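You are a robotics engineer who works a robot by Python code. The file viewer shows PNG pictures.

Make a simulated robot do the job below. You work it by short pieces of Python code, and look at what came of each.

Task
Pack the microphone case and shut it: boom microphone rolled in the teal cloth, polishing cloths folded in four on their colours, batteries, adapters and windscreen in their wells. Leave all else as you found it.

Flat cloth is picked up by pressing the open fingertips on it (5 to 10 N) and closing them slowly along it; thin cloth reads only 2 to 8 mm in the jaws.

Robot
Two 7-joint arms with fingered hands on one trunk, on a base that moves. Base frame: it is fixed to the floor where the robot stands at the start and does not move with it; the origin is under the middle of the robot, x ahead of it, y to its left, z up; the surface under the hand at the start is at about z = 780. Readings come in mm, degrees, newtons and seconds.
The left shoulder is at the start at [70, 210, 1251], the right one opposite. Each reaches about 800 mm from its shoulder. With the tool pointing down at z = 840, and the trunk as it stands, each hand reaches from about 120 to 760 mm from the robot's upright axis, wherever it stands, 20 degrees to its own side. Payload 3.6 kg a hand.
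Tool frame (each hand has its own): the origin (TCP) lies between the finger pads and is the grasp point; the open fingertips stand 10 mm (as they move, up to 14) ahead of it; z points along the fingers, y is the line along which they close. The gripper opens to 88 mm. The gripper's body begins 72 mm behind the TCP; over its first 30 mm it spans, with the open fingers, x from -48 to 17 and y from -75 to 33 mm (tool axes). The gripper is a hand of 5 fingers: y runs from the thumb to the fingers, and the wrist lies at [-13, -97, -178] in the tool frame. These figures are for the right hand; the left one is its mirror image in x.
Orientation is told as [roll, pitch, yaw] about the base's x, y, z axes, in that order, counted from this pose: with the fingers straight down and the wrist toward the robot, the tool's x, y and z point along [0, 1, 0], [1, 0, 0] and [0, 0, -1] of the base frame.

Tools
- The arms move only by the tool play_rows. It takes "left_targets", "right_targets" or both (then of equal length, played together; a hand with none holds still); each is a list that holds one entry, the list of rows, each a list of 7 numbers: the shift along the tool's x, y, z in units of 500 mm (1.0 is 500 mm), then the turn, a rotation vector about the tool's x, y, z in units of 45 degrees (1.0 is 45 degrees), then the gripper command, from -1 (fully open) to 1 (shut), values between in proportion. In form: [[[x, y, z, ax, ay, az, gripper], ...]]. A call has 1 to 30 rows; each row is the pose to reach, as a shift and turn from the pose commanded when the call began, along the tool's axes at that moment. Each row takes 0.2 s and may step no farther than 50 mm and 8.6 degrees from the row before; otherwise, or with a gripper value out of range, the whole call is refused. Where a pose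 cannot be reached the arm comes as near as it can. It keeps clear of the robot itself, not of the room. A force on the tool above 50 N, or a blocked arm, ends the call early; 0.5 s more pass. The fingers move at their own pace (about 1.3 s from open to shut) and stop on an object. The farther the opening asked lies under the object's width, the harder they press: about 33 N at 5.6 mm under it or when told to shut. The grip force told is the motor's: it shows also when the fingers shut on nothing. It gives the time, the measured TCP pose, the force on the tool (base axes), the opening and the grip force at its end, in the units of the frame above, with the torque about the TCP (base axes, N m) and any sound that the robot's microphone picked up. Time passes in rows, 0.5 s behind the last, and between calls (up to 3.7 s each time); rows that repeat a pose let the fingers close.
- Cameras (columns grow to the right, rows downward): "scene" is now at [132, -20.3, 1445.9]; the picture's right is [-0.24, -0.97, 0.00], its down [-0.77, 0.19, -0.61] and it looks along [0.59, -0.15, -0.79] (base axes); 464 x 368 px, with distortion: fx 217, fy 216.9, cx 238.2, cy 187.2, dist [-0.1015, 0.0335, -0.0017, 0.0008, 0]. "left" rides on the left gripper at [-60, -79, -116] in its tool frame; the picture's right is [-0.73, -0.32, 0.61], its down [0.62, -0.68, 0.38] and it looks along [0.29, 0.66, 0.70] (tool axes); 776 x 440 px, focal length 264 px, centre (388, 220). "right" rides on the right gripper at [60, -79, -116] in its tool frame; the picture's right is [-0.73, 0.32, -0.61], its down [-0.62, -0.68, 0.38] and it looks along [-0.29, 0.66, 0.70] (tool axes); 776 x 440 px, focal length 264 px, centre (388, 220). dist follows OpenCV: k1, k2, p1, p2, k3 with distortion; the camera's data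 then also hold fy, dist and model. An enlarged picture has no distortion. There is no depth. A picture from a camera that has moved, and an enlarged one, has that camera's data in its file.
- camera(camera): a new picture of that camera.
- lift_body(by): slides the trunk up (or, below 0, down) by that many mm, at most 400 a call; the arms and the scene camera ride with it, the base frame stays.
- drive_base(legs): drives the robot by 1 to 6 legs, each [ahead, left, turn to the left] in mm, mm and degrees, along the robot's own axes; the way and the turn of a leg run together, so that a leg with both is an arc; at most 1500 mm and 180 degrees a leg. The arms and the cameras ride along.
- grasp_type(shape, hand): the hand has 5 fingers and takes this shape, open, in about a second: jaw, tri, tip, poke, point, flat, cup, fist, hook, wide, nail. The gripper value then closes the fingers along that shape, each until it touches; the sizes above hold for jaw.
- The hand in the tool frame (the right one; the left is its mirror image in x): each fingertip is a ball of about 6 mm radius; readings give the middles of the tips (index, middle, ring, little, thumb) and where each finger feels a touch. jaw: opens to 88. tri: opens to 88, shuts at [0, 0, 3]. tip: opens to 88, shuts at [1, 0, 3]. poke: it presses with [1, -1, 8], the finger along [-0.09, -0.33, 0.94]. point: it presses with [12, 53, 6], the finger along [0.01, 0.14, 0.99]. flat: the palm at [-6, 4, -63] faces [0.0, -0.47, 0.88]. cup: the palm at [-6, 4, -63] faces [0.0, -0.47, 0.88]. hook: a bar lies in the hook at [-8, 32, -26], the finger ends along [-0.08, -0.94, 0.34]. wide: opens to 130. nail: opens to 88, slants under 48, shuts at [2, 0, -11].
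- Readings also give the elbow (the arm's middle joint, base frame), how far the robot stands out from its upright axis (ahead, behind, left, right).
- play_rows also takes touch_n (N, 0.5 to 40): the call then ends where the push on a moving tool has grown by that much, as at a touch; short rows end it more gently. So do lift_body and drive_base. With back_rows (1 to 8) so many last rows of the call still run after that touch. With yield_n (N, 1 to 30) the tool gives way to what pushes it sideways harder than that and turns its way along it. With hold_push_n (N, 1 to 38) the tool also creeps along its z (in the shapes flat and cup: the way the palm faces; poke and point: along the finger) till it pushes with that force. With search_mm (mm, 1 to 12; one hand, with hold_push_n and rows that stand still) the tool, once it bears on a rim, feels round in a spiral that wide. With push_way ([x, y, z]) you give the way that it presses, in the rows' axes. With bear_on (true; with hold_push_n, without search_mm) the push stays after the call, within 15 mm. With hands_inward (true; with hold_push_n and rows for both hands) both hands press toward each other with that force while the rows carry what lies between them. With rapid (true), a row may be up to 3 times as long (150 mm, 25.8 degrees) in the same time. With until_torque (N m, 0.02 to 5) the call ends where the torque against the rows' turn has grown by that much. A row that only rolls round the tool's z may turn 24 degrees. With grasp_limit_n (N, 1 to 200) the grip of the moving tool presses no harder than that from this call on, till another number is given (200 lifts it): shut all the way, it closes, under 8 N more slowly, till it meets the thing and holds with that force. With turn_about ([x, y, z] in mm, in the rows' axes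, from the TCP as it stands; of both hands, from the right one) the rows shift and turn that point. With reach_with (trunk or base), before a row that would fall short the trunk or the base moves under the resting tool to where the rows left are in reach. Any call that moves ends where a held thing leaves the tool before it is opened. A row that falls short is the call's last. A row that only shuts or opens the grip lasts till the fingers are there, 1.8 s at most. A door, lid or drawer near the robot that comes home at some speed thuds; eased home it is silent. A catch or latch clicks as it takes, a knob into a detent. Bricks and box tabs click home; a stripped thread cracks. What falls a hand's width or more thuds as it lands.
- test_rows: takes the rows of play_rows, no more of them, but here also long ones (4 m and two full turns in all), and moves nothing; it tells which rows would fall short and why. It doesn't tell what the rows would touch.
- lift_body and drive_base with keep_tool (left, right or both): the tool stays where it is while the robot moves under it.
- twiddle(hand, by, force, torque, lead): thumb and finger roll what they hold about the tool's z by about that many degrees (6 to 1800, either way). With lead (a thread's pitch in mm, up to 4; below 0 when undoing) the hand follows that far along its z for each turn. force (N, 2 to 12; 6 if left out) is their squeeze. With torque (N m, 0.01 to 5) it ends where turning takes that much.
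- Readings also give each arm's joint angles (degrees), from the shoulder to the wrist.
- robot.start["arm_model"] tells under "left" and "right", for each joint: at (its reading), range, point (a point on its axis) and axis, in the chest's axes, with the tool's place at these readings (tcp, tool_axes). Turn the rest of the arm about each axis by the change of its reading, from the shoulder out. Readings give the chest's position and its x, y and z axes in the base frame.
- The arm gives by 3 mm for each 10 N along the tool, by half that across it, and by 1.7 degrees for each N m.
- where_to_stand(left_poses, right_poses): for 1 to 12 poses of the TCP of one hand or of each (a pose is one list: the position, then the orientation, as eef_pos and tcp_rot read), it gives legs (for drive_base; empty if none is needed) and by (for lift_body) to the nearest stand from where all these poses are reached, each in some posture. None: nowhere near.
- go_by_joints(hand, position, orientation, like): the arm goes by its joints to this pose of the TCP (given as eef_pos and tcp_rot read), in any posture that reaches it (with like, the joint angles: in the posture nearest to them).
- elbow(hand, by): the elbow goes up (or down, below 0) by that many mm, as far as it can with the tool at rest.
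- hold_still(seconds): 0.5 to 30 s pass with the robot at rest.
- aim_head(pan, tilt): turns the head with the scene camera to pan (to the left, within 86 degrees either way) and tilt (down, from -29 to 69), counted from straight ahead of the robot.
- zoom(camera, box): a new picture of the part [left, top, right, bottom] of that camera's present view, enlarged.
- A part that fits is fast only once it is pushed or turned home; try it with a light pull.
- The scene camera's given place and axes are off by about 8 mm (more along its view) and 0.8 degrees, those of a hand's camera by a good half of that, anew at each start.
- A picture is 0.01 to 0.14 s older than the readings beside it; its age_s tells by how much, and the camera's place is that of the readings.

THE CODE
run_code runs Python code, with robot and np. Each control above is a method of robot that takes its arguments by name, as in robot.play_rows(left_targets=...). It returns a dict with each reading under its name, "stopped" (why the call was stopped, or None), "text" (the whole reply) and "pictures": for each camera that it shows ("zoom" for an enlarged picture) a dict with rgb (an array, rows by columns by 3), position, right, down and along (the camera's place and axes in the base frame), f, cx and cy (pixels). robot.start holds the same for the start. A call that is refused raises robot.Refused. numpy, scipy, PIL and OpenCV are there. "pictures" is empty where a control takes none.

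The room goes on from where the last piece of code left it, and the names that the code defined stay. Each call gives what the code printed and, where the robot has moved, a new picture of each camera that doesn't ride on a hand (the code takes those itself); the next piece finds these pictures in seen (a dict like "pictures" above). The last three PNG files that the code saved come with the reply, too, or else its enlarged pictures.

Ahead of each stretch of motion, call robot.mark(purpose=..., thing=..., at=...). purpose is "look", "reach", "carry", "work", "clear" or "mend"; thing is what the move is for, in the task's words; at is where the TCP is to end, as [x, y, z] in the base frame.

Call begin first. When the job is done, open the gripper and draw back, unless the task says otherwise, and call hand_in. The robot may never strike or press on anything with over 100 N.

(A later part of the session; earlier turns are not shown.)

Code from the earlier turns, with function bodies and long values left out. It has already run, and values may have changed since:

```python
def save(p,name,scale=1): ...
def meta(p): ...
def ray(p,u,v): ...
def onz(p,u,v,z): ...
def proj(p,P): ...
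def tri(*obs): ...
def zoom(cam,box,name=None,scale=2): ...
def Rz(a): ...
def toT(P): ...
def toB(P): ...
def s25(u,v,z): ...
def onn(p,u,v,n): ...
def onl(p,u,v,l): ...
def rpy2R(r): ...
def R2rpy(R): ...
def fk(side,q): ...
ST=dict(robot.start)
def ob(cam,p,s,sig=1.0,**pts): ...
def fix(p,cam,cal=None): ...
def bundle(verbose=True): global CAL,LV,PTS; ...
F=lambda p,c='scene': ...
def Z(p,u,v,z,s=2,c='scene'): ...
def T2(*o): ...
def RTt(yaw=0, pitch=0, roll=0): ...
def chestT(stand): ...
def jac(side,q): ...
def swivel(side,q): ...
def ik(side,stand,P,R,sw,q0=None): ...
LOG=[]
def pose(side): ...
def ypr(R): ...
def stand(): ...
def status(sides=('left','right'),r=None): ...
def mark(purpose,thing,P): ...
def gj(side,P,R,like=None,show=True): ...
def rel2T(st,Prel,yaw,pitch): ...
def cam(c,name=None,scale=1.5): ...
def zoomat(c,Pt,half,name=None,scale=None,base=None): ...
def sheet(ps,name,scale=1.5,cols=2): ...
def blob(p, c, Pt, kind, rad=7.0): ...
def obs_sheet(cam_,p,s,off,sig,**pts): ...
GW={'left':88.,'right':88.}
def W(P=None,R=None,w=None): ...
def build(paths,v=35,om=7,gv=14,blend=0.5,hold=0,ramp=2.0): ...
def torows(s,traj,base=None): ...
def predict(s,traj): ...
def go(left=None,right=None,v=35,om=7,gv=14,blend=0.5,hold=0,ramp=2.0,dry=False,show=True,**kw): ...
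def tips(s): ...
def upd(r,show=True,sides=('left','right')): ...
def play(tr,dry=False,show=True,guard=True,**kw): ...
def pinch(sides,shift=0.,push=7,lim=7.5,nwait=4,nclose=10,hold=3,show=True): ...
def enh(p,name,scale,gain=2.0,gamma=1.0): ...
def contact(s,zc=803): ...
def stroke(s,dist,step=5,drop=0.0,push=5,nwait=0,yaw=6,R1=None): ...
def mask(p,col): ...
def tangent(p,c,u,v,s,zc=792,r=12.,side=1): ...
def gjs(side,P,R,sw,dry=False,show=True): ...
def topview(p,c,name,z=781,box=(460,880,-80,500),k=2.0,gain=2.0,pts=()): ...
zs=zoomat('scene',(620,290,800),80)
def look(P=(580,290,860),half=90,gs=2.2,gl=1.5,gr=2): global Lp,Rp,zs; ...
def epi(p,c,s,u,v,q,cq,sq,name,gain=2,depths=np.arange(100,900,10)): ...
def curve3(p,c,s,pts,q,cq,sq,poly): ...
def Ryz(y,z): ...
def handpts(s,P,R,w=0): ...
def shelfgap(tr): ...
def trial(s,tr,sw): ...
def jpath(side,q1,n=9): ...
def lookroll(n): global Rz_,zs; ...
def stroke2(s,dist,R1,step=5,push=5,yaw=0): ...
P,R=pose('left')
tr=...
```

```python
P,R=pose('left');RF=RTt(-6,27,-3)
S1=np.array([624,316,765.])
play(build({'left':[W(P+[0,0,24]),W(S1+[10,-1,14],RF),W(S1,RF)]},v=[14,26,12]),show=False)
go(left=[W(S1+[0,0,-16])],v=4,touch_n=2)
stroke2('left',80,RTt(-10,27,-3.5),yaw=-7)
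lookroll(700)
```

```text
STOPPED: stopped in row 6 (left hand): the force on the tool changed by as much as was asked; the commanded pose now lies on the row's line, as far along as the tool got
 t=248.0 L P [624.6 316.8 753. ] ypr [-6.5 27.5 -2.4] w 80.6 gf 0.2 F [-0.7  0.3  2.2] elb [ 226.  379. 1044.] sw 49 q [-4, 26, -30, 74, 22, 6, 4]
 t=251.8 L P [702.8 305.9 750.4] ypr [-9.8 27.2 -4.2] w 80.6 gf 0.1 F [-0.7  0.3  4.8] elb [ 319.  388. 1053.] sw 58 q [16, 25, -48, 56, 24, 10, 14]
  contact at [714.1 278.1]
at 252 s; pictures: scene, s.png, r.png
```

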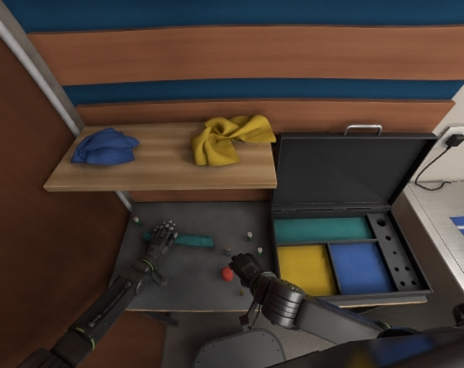

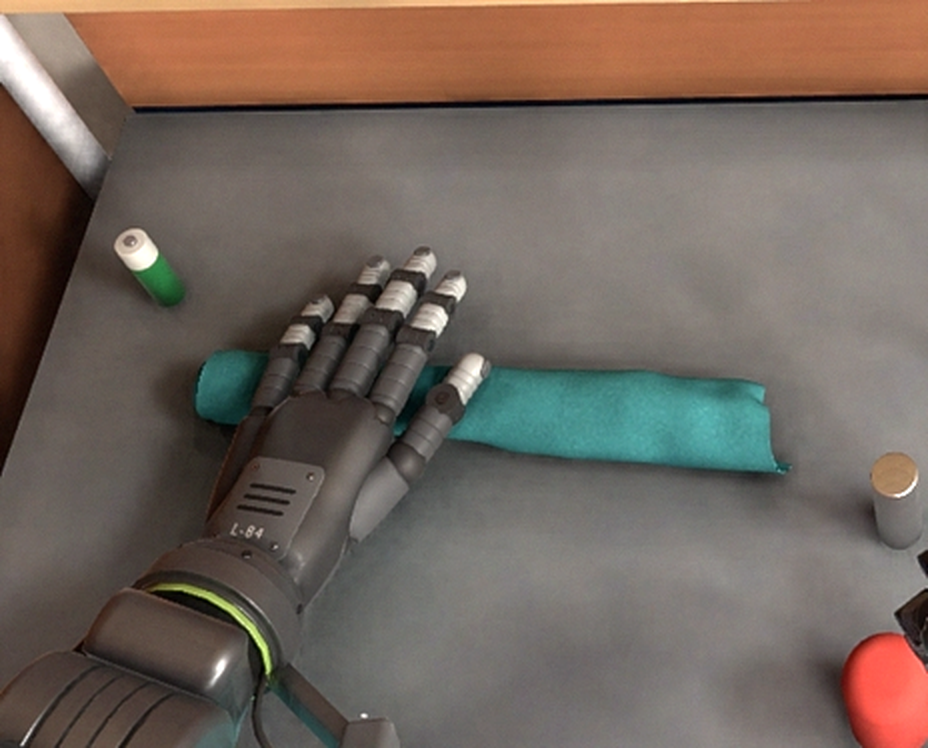

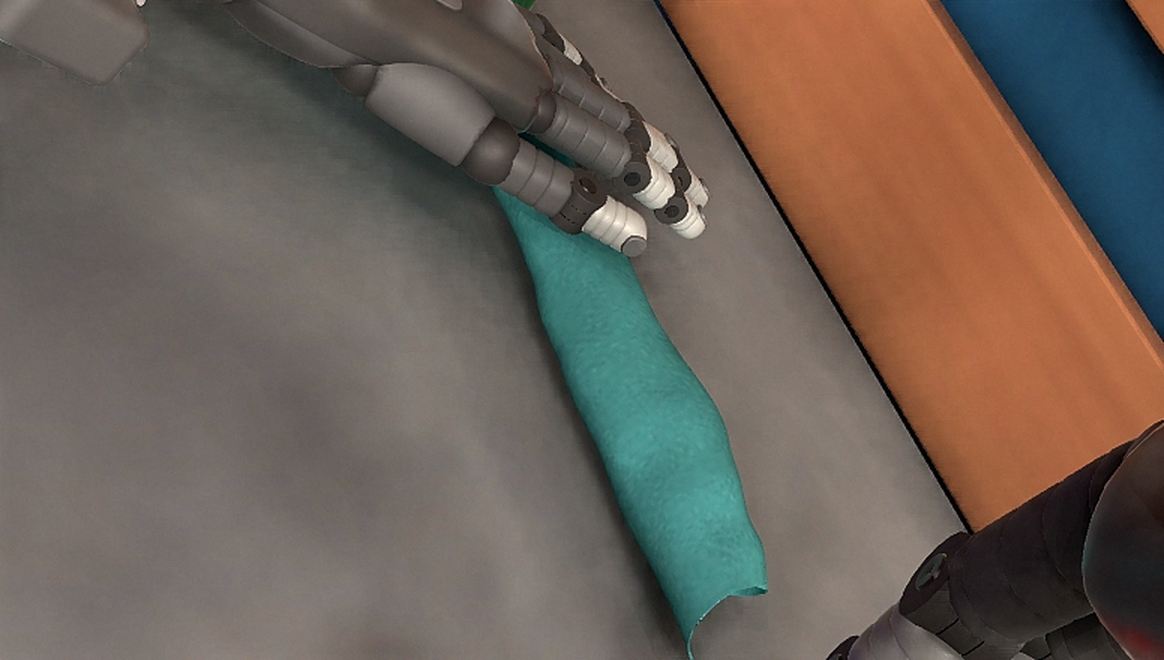

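```python
P,R=pose('left')
mark('reach','boom microphone rolled in the teal cloth',[712,281,793])
tr=build({'left':[W(P+[0,0,25]),W([705,285,848],RTt(-6,8,0))]},v=[14,22])
play(tr,dry=True);play(tr,show=False)
upd(robot.grasp_type(shape='jaw',hand='left'),sides=('left',));GW['left']=88
lookroll(700);Lp=cam('left');enh(Lp,'l.png',1.5,1.6)
```

```text
8 rows; reach ok
  left elbow l range 377.0 398.0 end elb [ 303.  377. 1045.] sw 34.0 maxerr 0.0 q [ 11.  22. -31.  90.  15. -45.  13.]
 t=254.9 L P [705.9 285.  846.2] ypr [-5.7  7.5  0.3] w 83.6 gf 0.0 F [0.4 0.3 0.9] elb [ 307.  376. 1047.] sw 34 q [11, 22, -31, 90, 14, -45, 15]
at 255 s; pictures: scene, s.png, r.png, l.png
```

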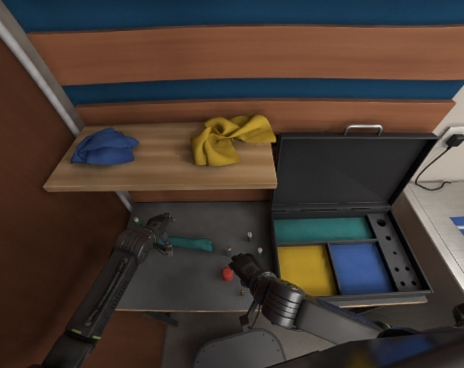

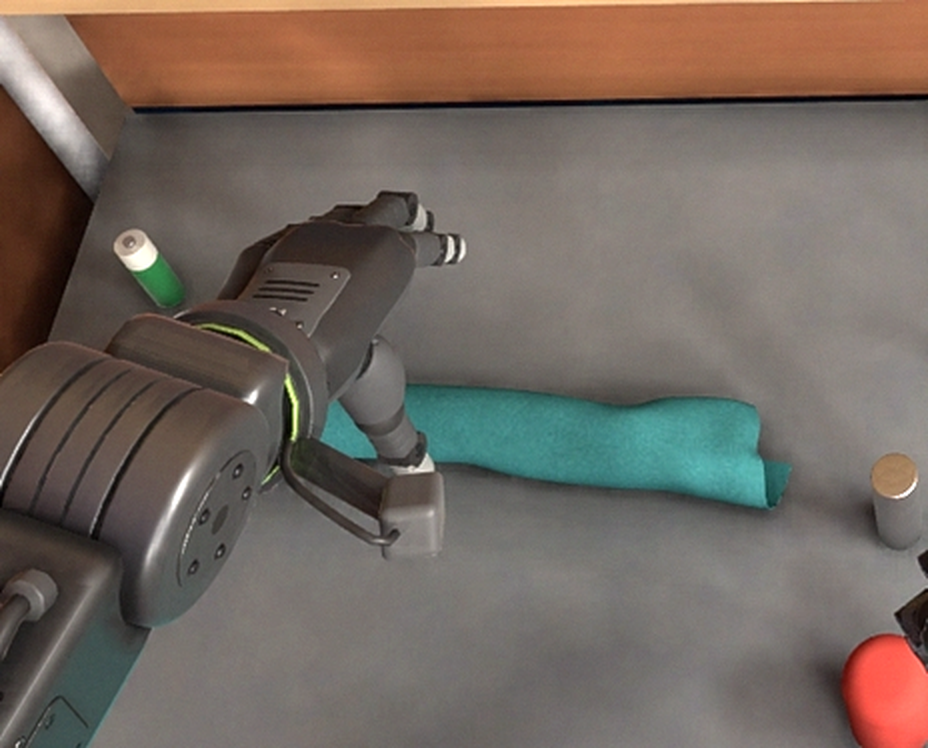

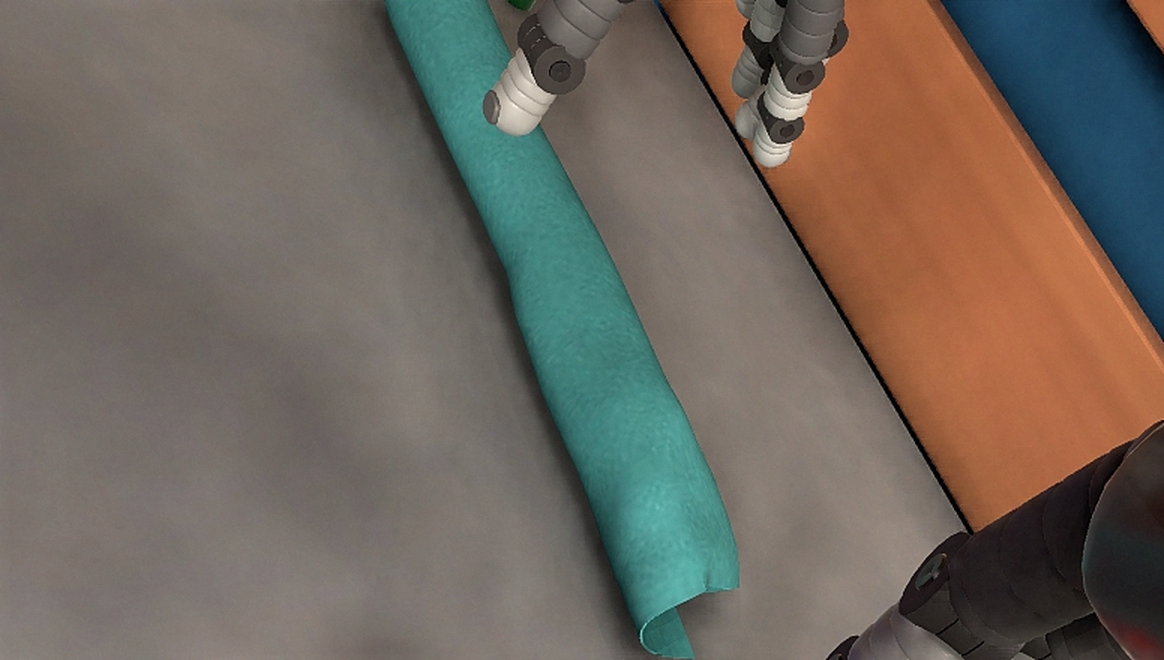

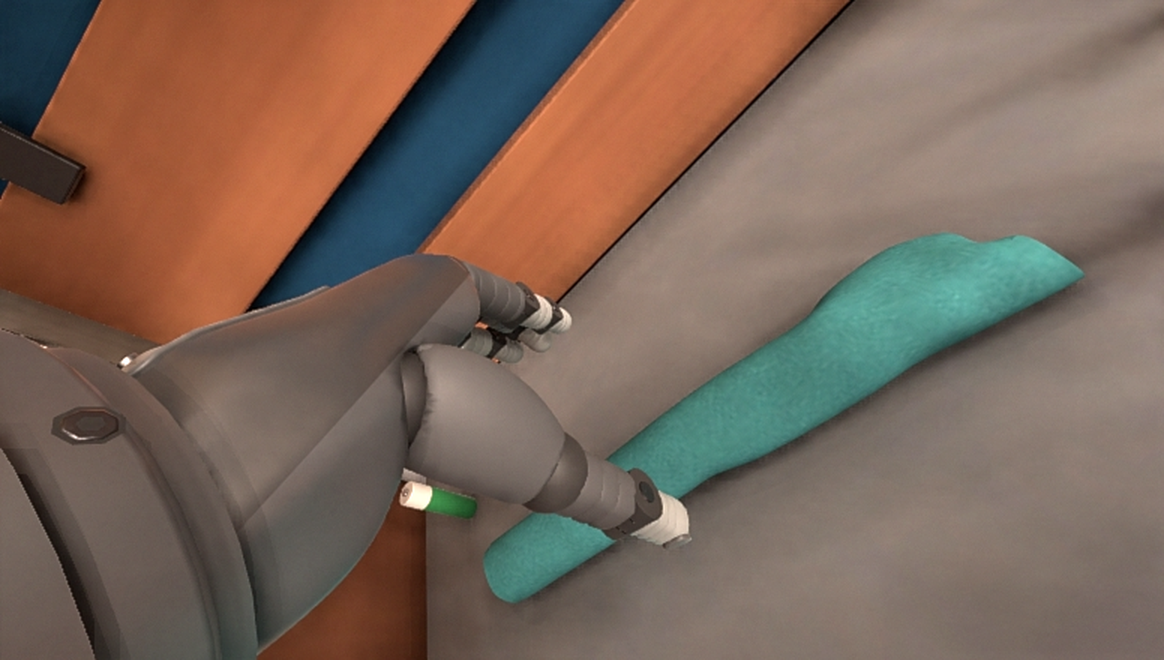

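```python
print(ST['stands out'],ST['trunk travel left (down, up)'])
for uv in [(440,386),(440,463),(530,391),(530,477),(600,402),(600,487),(700,397),(700,495),(757,410),(770,505)]: print(uv,Z(zs,*uv,794).round())
for uv in [(486,560),(513,602),(610,455),(615,538),(700,385),(730,470),(1083,274)]: print('L',uv,Z(Lp,*uv,794,1.5,'left').round())
for s2 in [(229,-120,0,1325),(229,-160,0,1325),(229,-60,-10,1325),(229,-120,-10,1325),(229,39,-20,1325),(229,-200,13,1325)]:
    for sw in (20,45):
        q,e,E,s=ik('left',s2,[728,-255,800],RTt(-2,0,0),sw);print(s2,sw,round(e,1),q.round(),E.round())
```

```text
[586.0, 267.0, 387.0, 428.0] [-861.0, 79.0]
(440, 386) [716. 294. 794.]
(440, 463) [680. 288. 794.]
(530, 391) [713. 254. 794.]
(530, 477) [673. 248. 794.]
(600, 402) [707. 222. 794.]
(600, 487) [668. 218. 794.]
(700, 397) [709. 179. 794.]
(700, 495) [664. 175. 794.]
(757, 410) [702. 153. 794.]
(770, 505) [659. 145. 794.]
L (486, 560) [721. 408. 794.]
L (513, 602) [693. 393. 794.]
L (610, 455) [721. 312. 794.]
L (615, 538) [686. 326. 794.]
L (700, 385) [717. 255. 794.]
L (730, 470) [679. 267. 794.]
L (1083, 274) [661. 148. 794.]
(229, -120, 0, 1325) 20 0.0 [ 31. -19. -56.  39. -19. -52.  67.] [ 458.  -33. 1093.]
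(229, -120, 0, 1325) 45 0.0 [ 39. -16. -78.  39.  -1. -54.  77.] [ 484.  -21. 1106.]
(229, -160, 0, 1325) 20 0.0 [ 27. -11. -54.  53. -17. -56.  62.] [ 447.  -30. 1068.]
(229, -160, 0, 1325) 45 0.0 [ 36.  -6. -76.  53.  -2. -58.  75.] [ 484.  -11. 1087.]
(229, -60, -10, 1325) 20 0.0 [ 35. -21. -52.  32. -21. -53.  75.] [ 483.  -22. 1106.]
(229, -60, -10, 1325) 45 0.0 [ 41. -18. -75.  32.  -2. -54.  83.] [ 502.  -16. 1116.]
(229, -120, -10, 1325) 20 0.0 [ 26.  -7. -51.  56. -19. -60.  67.] [ 469.  -10. 1062.]
(229, -120, -10, 1325) 45 0.0 [ 36.  -2. -72.  56.  -3. -62.  80.] [ 511.    6. 1083.]
(229, 39, -20, 1325) 20 27.6 [ 44. -23. -64.  20.  -8. -52.  87.] [ 504.   11. 1139.]
(229, 39, -20, 1325) 45 27.1 [ 47. -23. -77.  18.   4. -51.  90.] [ 506.    8. 1144.]
(229, -200, 13, 1325) 20 0.0 [ 29. -19. -59.  43. -15. -48.  55.] [ 423.  -64. 1085.]
(229, -200, 13, 1325) 45 0.0 [ 38. -15. -80.  43.   1. -49.  68.] [ 450.  -45. 1100.]
at 255 s; pictures: none, as the robot has not moved
```

```python
Rg=RTt(-5,3,0);G=np.array([699,280,791.0])
go(left=[W(G+[0,0,30],Rg,58),W(G,Rg,56)],v=[20,11])
print(tips('left').round(1))
P,R=pose('left')
play({'left':[(P,R,44),(P,R,32),(P,R,0),(P,R,0),(P,R,0)]},grasp_limit_n=14)
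print(tips('left').round(1))
Lp=zoomat('left',G,200);enh(Lp,'l.png',1.5,1.8)
Rz_=zoomat('right',G,110);enh(Rz_,'r.png',1.5,2)
```

```text
t=257.0 L P [700.1 279.5 791.1] ypr [-5.   3.3  0.1] w 54.7 gf 0.2 F [ 0.1 -0.6  0.7] elb [ 319.  359. 1041.] sw 33 q [12, 18, -33, 79, 14, -40, 14]
[[733.2 271.7 789. ]
 [735.3 286.2 790.6]
 [737.4 299.4 792.4]
 [738.5 312.6 804.1]
 [666.3 282.5 786.6]]
  extra {'left_mean force': [0.37, -0.18, 0.04], 'right_mean force': [-0.16, -0.02, 0.1]}
 t=260.4 L P [699.6 279.5 791.6] ypr [-5.1  3.4  0. ] w 23.0 gf 14.1 F [0.8 0.1 0. ] elb [ 314.  357. 1041.] sw 33 q [12, 19, -33, 79, 13, -40, 14]
[[717.4 274.2 789.7]
 [717.6 286.8 789.6]
 [718.5 302.2 792.4]
 [717.2 314.3 802.1]
 [683.8 279.1 789.2]]
at 262 s; pictures: scene, l.png, r.png
```

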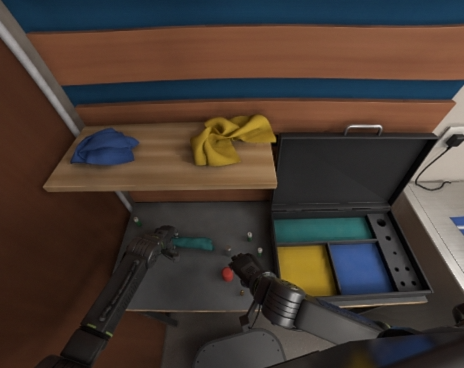

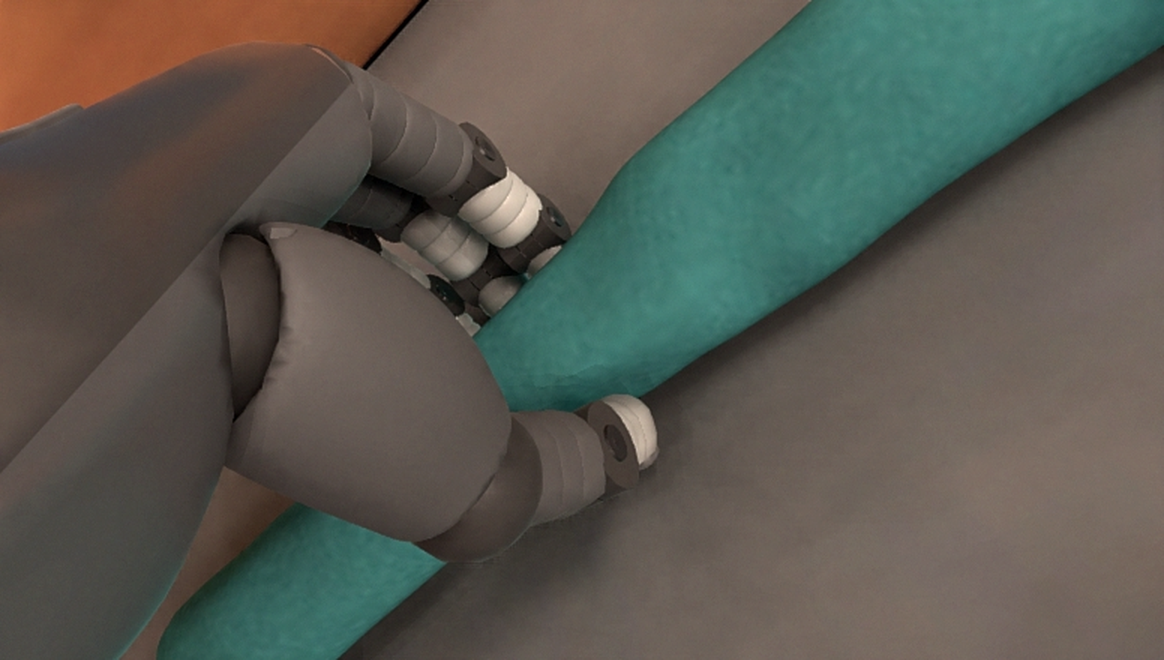

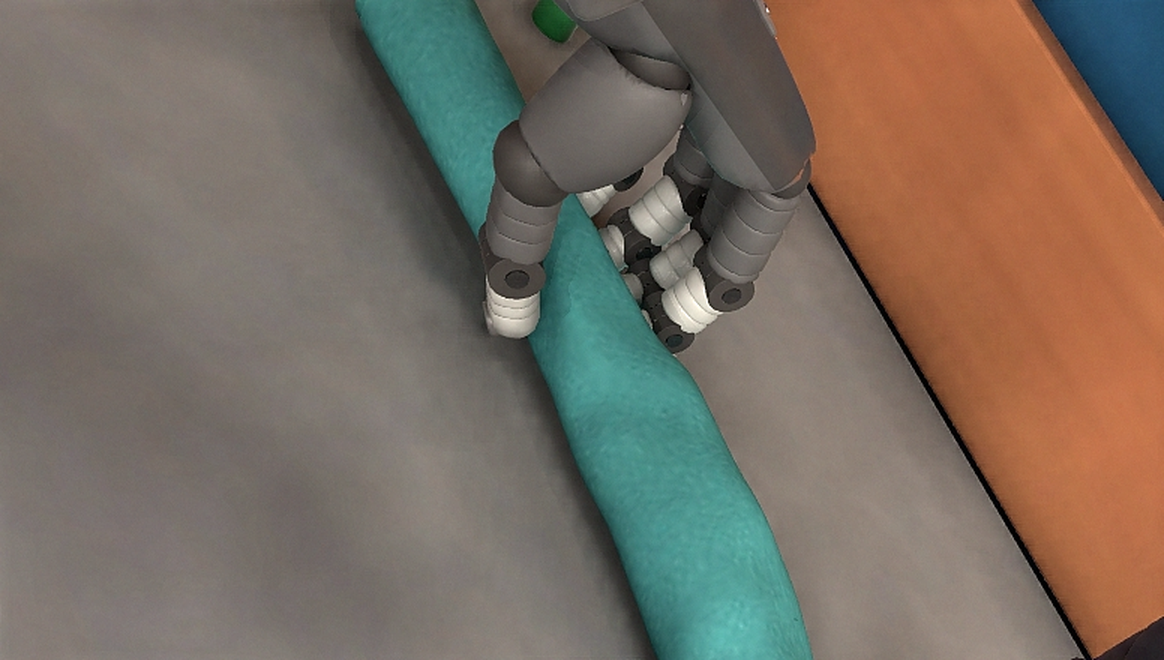

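```python
mark('carry','boom microphone rolled in the teal cloth',[728,-255,800])
P,R=pose('left')
go(left=[W(P+[0,0,28])],v=6,hold=3)
print(tips('left').round(1))
Lp=cam('left');enh(Lp,'l.png',1.5,1.6)
Rz_=zoomat('right',G+[0,-20,20],150);enh(Rz_,'r.png',1.5,2)
```

```text
extra {'left_mean force': [0.73, -0.19, -1.19], 'right_mean force': [0.35, 0.07, -0.01]}
 t=264.2 L P [697.2 280.3 820.1] ypr [-5.1  3.4  0. ] w 21.8 gf 14.3 F [ 0.   0.2 -1.8] elb [ 313.  370. 1041.] sw 33 q [12, 20, -32, 86, 14, -46, 14]
[[714.2 273.  817.9]
 [715.6 288.5 818.7]
 [715.  302.1 820.9]
 [713.8 314.4 830.7]
 [681.6 278.8 817.1]]
at 266 s; pictures: scene, l.png, r.png
```

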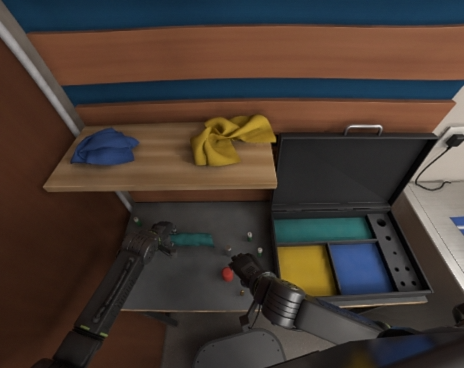

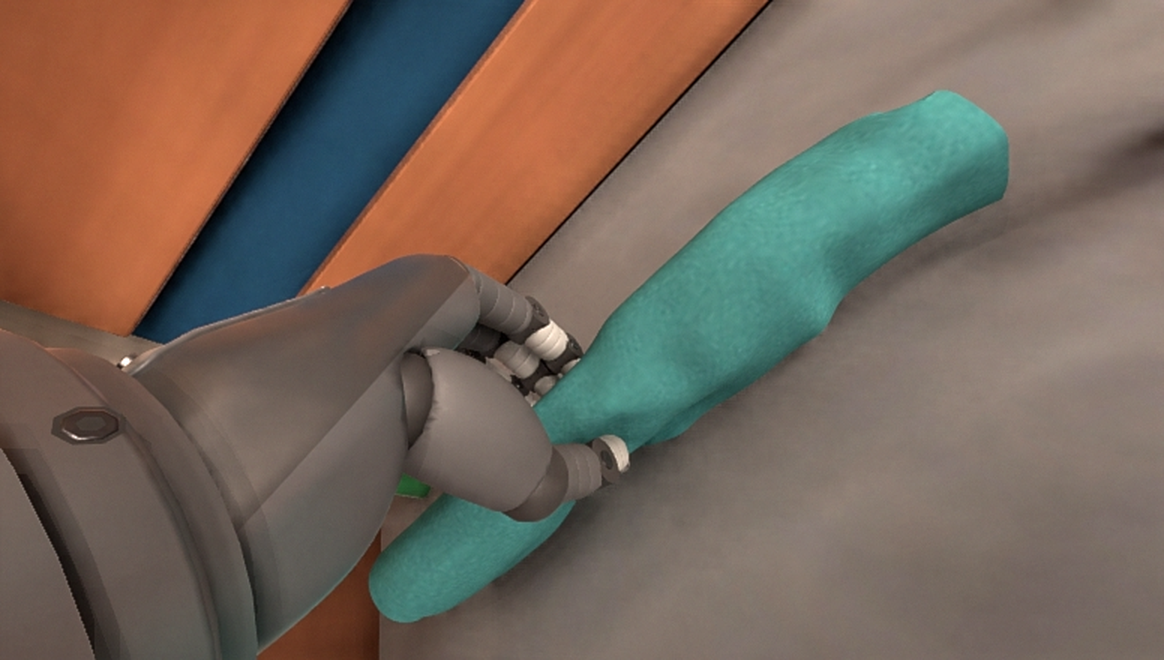

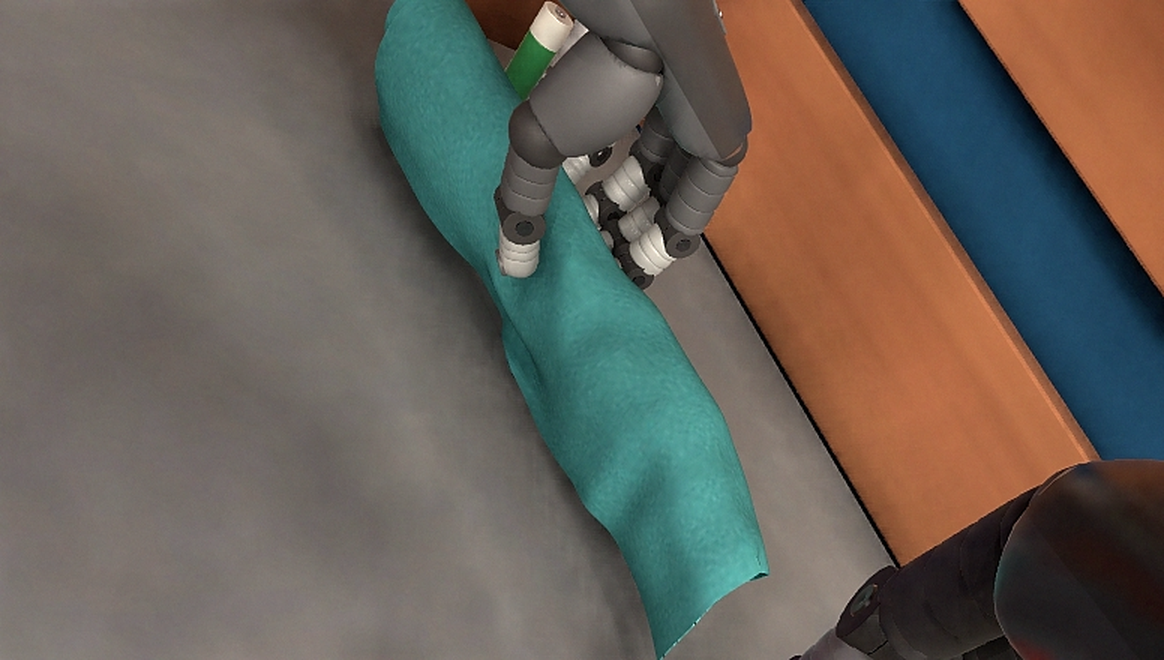

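```python
def legs_to(n,l,h):
    s=stand();d=Rz(np.radians(-s[2]))[:2,:2]@np.array([n-s[0],l-s[1]]);th=np.radians(h-s[2])
    if abs(th)>1e-3:
        A=np.array([[np.sin(th),-(1-np.cos(th))],[1-np.cos(th),np.sin(th)]])/th; d=np.linalg.solve(A,d)
    return [float(d[0]),float(d[1]),float(h-s[2])]
print(legs_to(229,-150,-3))
tr=build({'left':[W([697,280,900]),W([700,240,905],RTt(5,3,0))],
          'right':[W([575,-40,925],RTt(30,8,0)),W([650,-190,935],RTt(30,5,0))]},v=28)
play(tr,dry=True);print(predict('right',tr['right'])[::2].round())
q,e,E,s=ik('right',stand(),[660,-260,950],RTt(20,10,0),25);print(q.round(),e,E.round());jpath('right',q)
# earlier drives
for r0,r1 in zip(LOG,LOG[1:]):
    if 'robot x, y, heading' in r1 and np.abs(np.array(r0['robot x, y, heading'])-r1['robot x, y, heading']).max()>3: print(r0['robot x, y, heading'],r1['robot x, y, heading'],r1['text'][:150])
```

```text
[-16.811190980262932, -189.35501532524776, -16.0]
12 rows; right hand would fall short: row 10, 11, 12 (row 10: joint 3, 5 at its end (1 is at the shoulder); short by 9.0 mm and 1.0 degrees; another posture of the arm reaches the last pose; with reach_with the robot looks for a place from which the rows are in reach)
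R: row 10, 11, 12 (row 10: joint 3, 5 at its end (1 is at the shoulder); short by 9.0 mm and 1.0 degrees; another posture of the arm reaches the last pose; with reach_with the robot looks for a place from which the rows are in reach)
  left elbow l range 339.0 383.0 end elb [ 321.  339. 1036.] sw 23.0 maxerr 0.0 q [ 12.  14. -31. 102.   1. -68.  28.]
  right elbow l range -439.0 -305.0 end elb [ 450. -439. 1303.] sw 124.0 maxerr 10.8 q [  93.   86. -147.  125.  164.   27.  -86.]
[[ 337. -305. 1060.   24.    0.  -13.   33.  -45.  130.  164.   58. -140.]
 [ 448. -362. 1128.   63.    0.   12.   53.  -72.  134.  164.   63. -110.]
 [ 511. -383. 1212.   98.    0.   47.   64. -108.  137.  164.   62.  -89.]
 [ 507. -404. 1264.  116.    0.   67.   72. -126.  135.  164.   51.  -84.]
 [ 489. -420. 1299.  125.    0.   88.   78. -146.  131.  164.   39.  -82.]
 [ 455. -436. 1303.  125.    7.   93.   85. -147.  126.  164.   29.  -86.]]
[-21.   8.  39. 122.  47. -71. -36.] 6.11785544508493e-07 [ 275. -229. 1036.]
   tcp [552.  51. 901.] ypr [34. 10.  0.] elb [ 335. -299. 1056.]
   tcp [644.  50. 972.] ypr [23. 33.  5.] elb [ 331. -289. 1051.]
   tcp [ 699.   32. 1045.] ypr [18. 52.  9.] elb [ 326. -280. 1047.]
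   tcp [ 724.   10. 1098.] ypr [23. 64.  7.] elb [ 320. -271. 1044.]
   tcp [ 731.  -14. 1116.] ypr [42. 68. -9.] elb [ 313. -262. 1041.]
   tcp [ 734.  -46. 1100.] ypr [ 53.  61. -17.] elb [ 305. -254. 1039.]
   tcp [ 731.  -98. 1056.] ypr [ 49.  48. -14.] elb [ 296. -246. 1037.]
   tcp [ 711. -172. 1001.] ypr [37. 30. -6.] elb [ 286. -238. 1036.]
   tcp [ 660. -260.  950.] ypr [20. 10.  0.] elb [ 275. -229. 1036.]
[0.5, -1.0, -0.1] [229.8, -36.2, -5.7] time_s: 8.4
left_eef_pos: [653.8, 50.0, 919.2]
left_tcp_rot: [0.0, -18.0, -7.9]
left_wrist_force: [0.9, -1.0, 0.4]
left_torque: [0.02, 0.01, 0.01]
lef
at 271 s; pictures: scene
```

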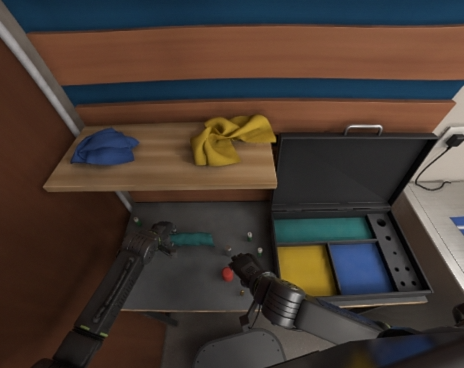

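```python
go(left=[W([690,280,880]),W([655,275,900],RTt(10,12,0))],v=22,show=False)
upd(robot.drive_base(legs=[legs_to(229,-150,-3)]));print(stand())
PW=np.array([610,-470,960.]);RW=RTt(5,12,0)
q,e,E,s=ik('right',stand(),PW,RW,20);print(q.round(),e,E.round());jpath('right',q);qW=q
Lp=cam('left');enh(Lp,'l.png',1.5,1.6)
```

```text
t=284.1 L P [705.9 -45.1 900.4] ypr [-6.  11.6 -0.1] w 21.7 gf 14.0 F [ 0.8  0.2 -2. ] elb [ 327.  134. 1028.] sw 21 q [-3, 18, -25, 111, -9, -58, 32]
 t=284.1 R P [ 542.8 -230.2  897.6] ypr [17.9 10.   0.1] w 27.4 gf 0.0 F [-0.8 -0.5  0. ] elb [ 237. -508. 1055.] sw 22 q [-13, 32, -46, 129, 163, 57, -140]
(np.float64(227.9145160971692), np.float64(-151.8434172171886), -3.0, 1326.6)
[-20.   9.  20. 128.  31. -65. -20.] 1.2011725341916294e-08 [ 209. -418. 1034.]
   tcp [ 542. -229.  903.] ypr [18. 10.  0.] elb [ 237. -505. 1057.]
   tcp [ 622. -243.  976.] ypr [ 7. 33.  6.] elb [ 236. -494. 1052.]
   tcp [ 665. -259. 1051.] ypr [ 2. 52. 13.] elb [ 233. -484. 1048.]
   tcp [ 678. -270. 1105.] ypr [ 5. 65. 14.] elb [ 231. -473. 1044.]
   tcp [ 678. -277. 1124.] ypr [23. 69.  1.] elb [ 227. -462. 1041.]
   tcp [ 676. -292. 1107.] ypr [37. 62. -9.] elb [ 224. -451. 1038.]
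   tcp [ 672. -329. 1063.] ypr [34. 49. -7.] elb [ 219. -440. 1036.]
   tcp [ 654. -391. 1009.] ypr [23. 31. -2.] elb [ 214. -430. 1034.]
   tcp [ 610. -470.  960.] ypr [ 5. 12.  0.] elb [ 209. -418. 1034.]
at 285 s; pictures: scene, l.png
```

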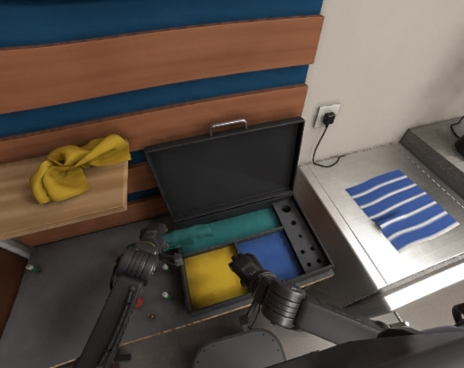

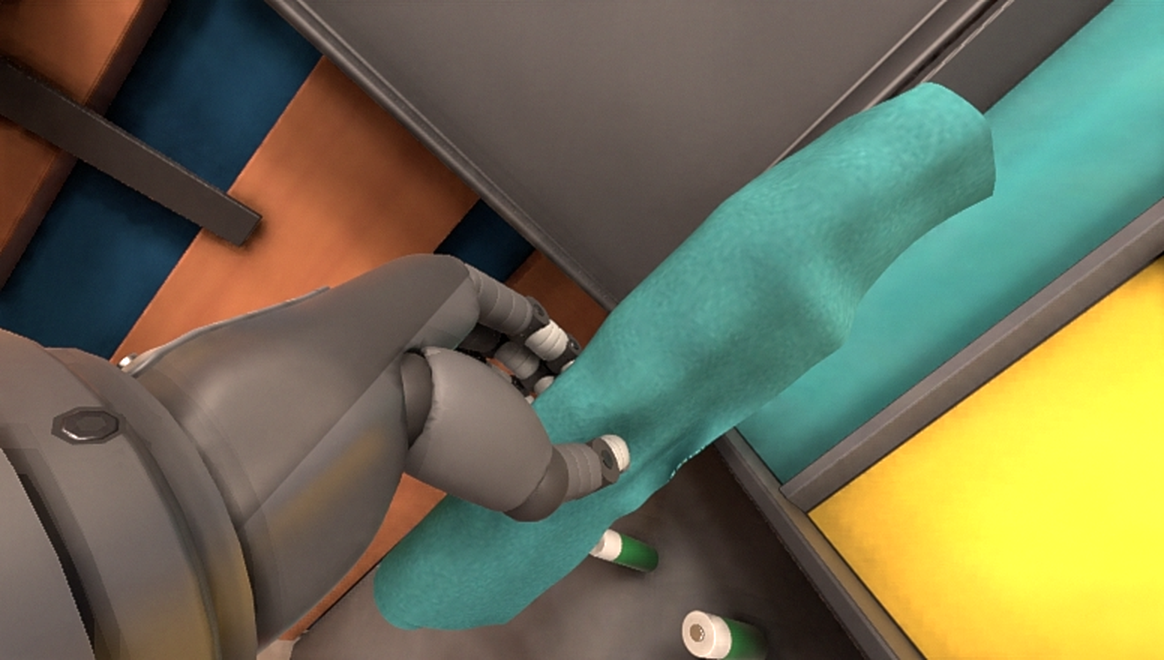

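```python
gj('right',PW,RW,qW)
tr=build({'left':[W([722,-225,895],RTt(-1,6,0)),W([730,-250,860],RTt(-0.5,3,0)),W([730,-250,842],RTt(-0.5,3,0))]},v=[28,18,10])
t=play(tr,dry=True)
if 'short' not in t['text']:
    play(tr)
    zs=zoomat('scene',np.array([720,-255,800.]),70);enh(zs,'s.png',2,2)
    Lp=cam('left');enh(Lp,'l.png',1.5,1.6)
    Rp=cam('right');enh(Rp,'r.png',1.5,1.6)
```

```text
t=291.8 R P [ 609.9 -472.1  959.5] ypr [ 4.8 11.9  0.3] w 27.2 gf 0.0 F [-0.1 -0.1  0.1] elb [ 206. -427. 1035.] sw 22 q [-20, 11, 20, 128, 32, -64, -17]
13 rows; reach ok
  left elbow l range -42.0 128.0 end elb [ 403.  -42. 1048.] sw -3.0 maxerr 0.0 q [ 15. -14. -35.  69. -31. -60.  48.]
 t=296.2 L P [ 730.  -249.3  841.6] ypr [-0.5  3.2 -0.3] w 21.7 gf 13.4 F [-0.1 -0.3 -1.1] elb [ 457.    7. 1059.] sw 26 q [27, -3, -58, 69, -15, -67, 66]
at 299 s; pictures: scene, s.png, l.png, r.png
```

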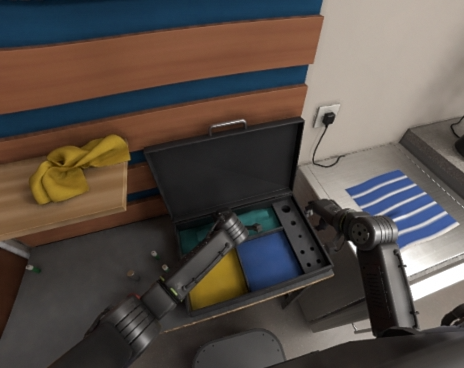

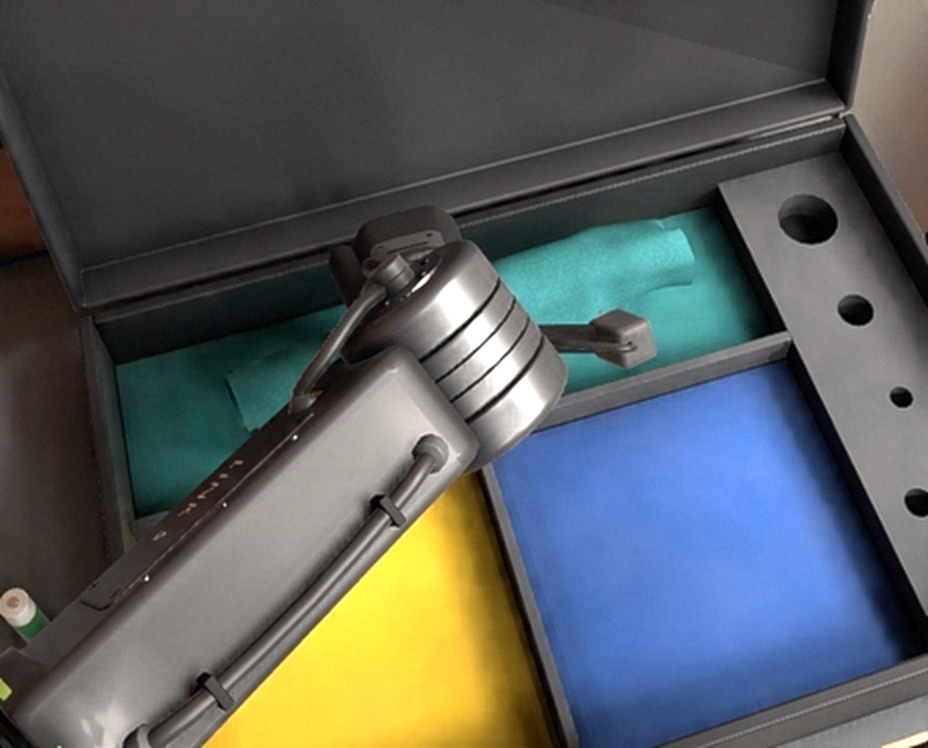

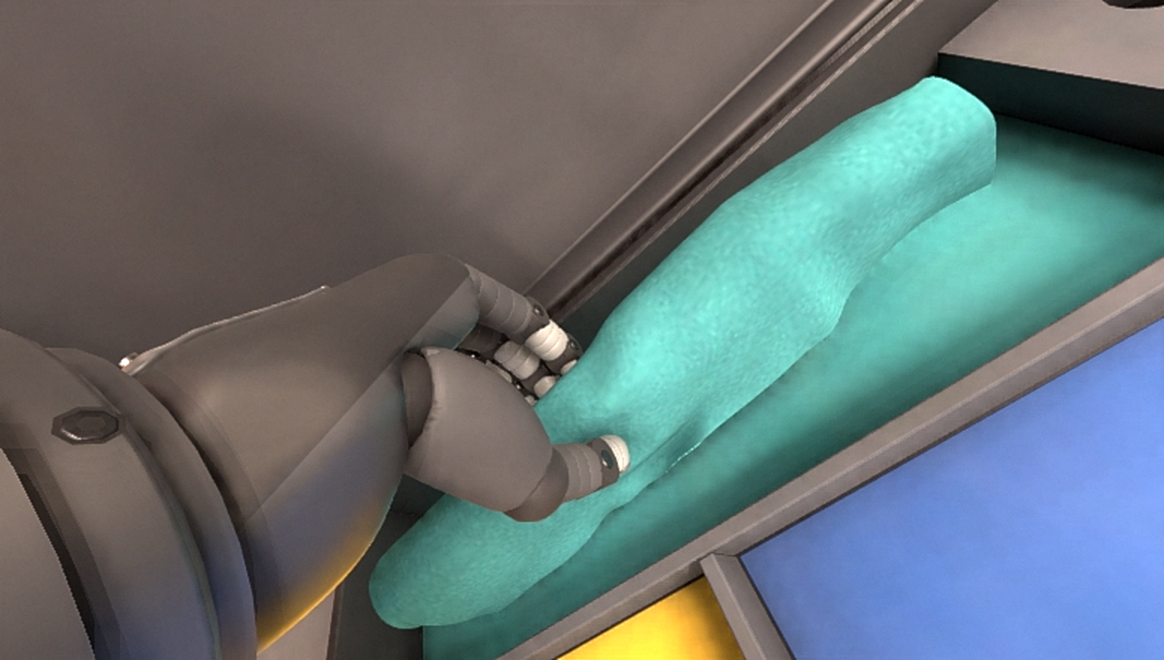

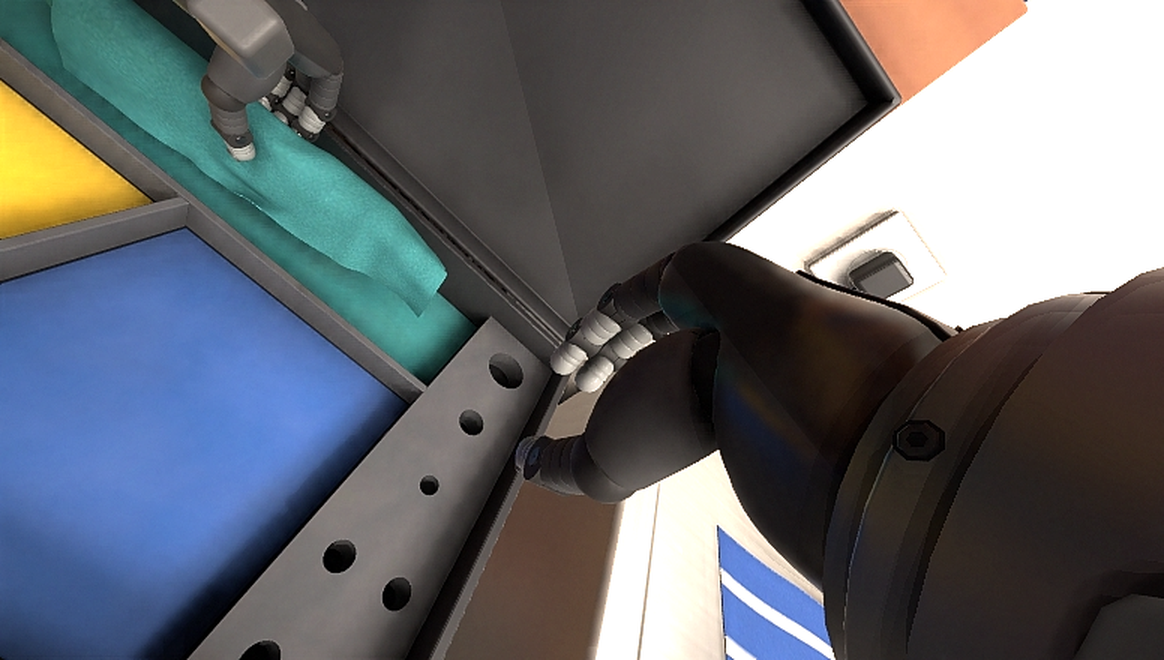

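```python
go(left=[W([733,-250,824],RTt(-0.5,3,0)),W([722,-250,811],RTt(-0.5,1.5,0)),W([716,-250,805],RTt(-0.5,1,0))],v=8,show=False)
go(left=[W([714,-250,795])],v=3,touch_n=3.5)
print(tips('left').round(1))
Lp=cam('left');enh(Lp,'l.png',1.5,1.6)
Rp=zoomat('right',np.array([715,-280,800.]),170);enh(Rp,'r.png',1.5,1.8)
```

```text
STOPPED: stopped in row 5 (left hand): the force on the tool changed by as much as was asked; the commanded pose now lies on the row's line, as far along as the tool got
 t=306.4 L P [ 715.  -248.5  802.6] ypr [-0.7  0.8  0.3] w 21.8 gf 14.6 F [-0.3 -0.3  0.3] elb [ 484.    9. 1074.] sw 43 q [34, -2, -74, 62, -6, -64, 78]
[[ 732.4 -254.5  799.6]
 [ 731.9 -238.6  800.2]
 [ 731.8 -226.5  802.8]
 [ 728.3 -212.9  813.1]
 [ 698.9 -251.6  799.8]]
at 307 s; pictures: scene, l.png, r.png
```

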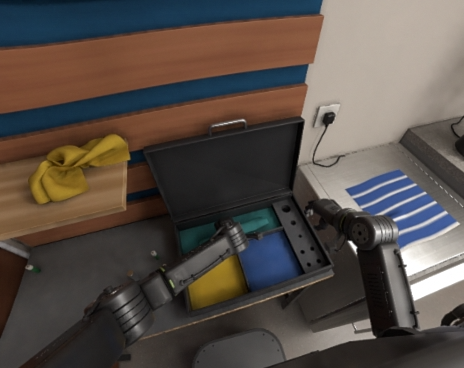

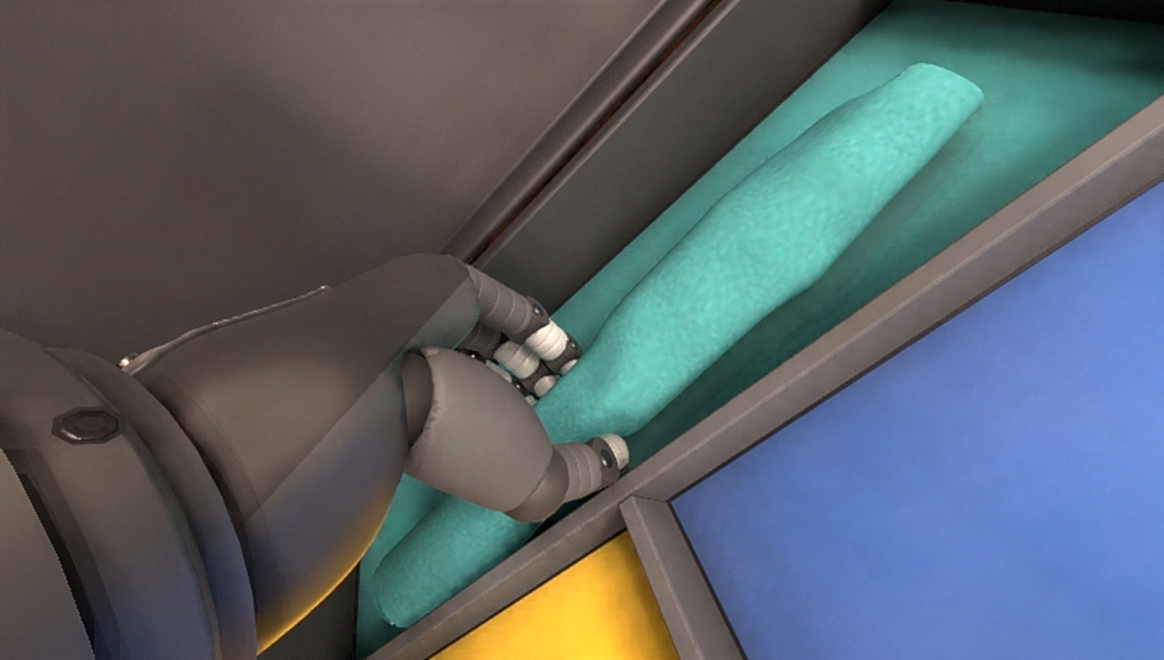

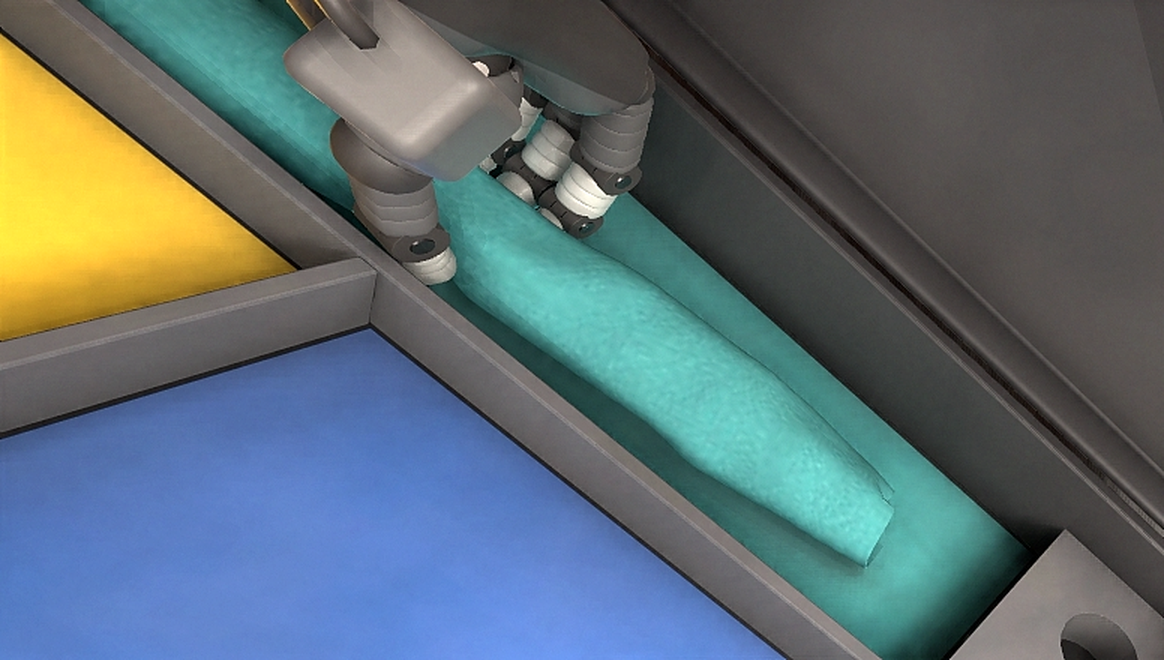

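```python
P,R=pose('left');GW['left']=22
mark('clear','boom microphone rolled in the teal cloth',[600,-60,960])
play({'left':[(P+[0,0,-1],R,28),(P+[1,0,-1],R,36),(P+[2,0,0],R,42),(P+[2,0,1],R,42)]},show=False)
tr=build({'left':[W(P+[2,0,45],None,44),W([670,-170,900],RTt(-10,12,0),44),W([600,-40,960],RTt(-20,30,0),44)]},v=[16,30,35])
play(tr,dry=True);shelfgap(tr);play(tr)
zs=zoomat('scene',np.array([720,-255,800.]),70);enh(zs,'s.png',2,2)
zy=zoomat('scene',np.array([760,60,1170.]),62);enh(zy,'y.png',2,1.8)
```

```text
13 rows; reach ok
  left elbow l range 12.0 306.0 end elb [ 380.  306. 1161.] sw 79.0 maxerr 0.0 q [ 18.  61. -79. 134. -43. -58.  91.]
  left shelf gap 93 max l 91
 t=313.2 L P [593.7 -39.  958.4] ypr [-20.3  29.9  -0. ] w 44.1 gf 0.0 F [0.4 0.9 0.2] elb [ 378.  302. 1160.] sw 79 q [17, 61, -80, 134, -45, -58, 92]
at 313 s; pictures: scene, s.png, y.png
```

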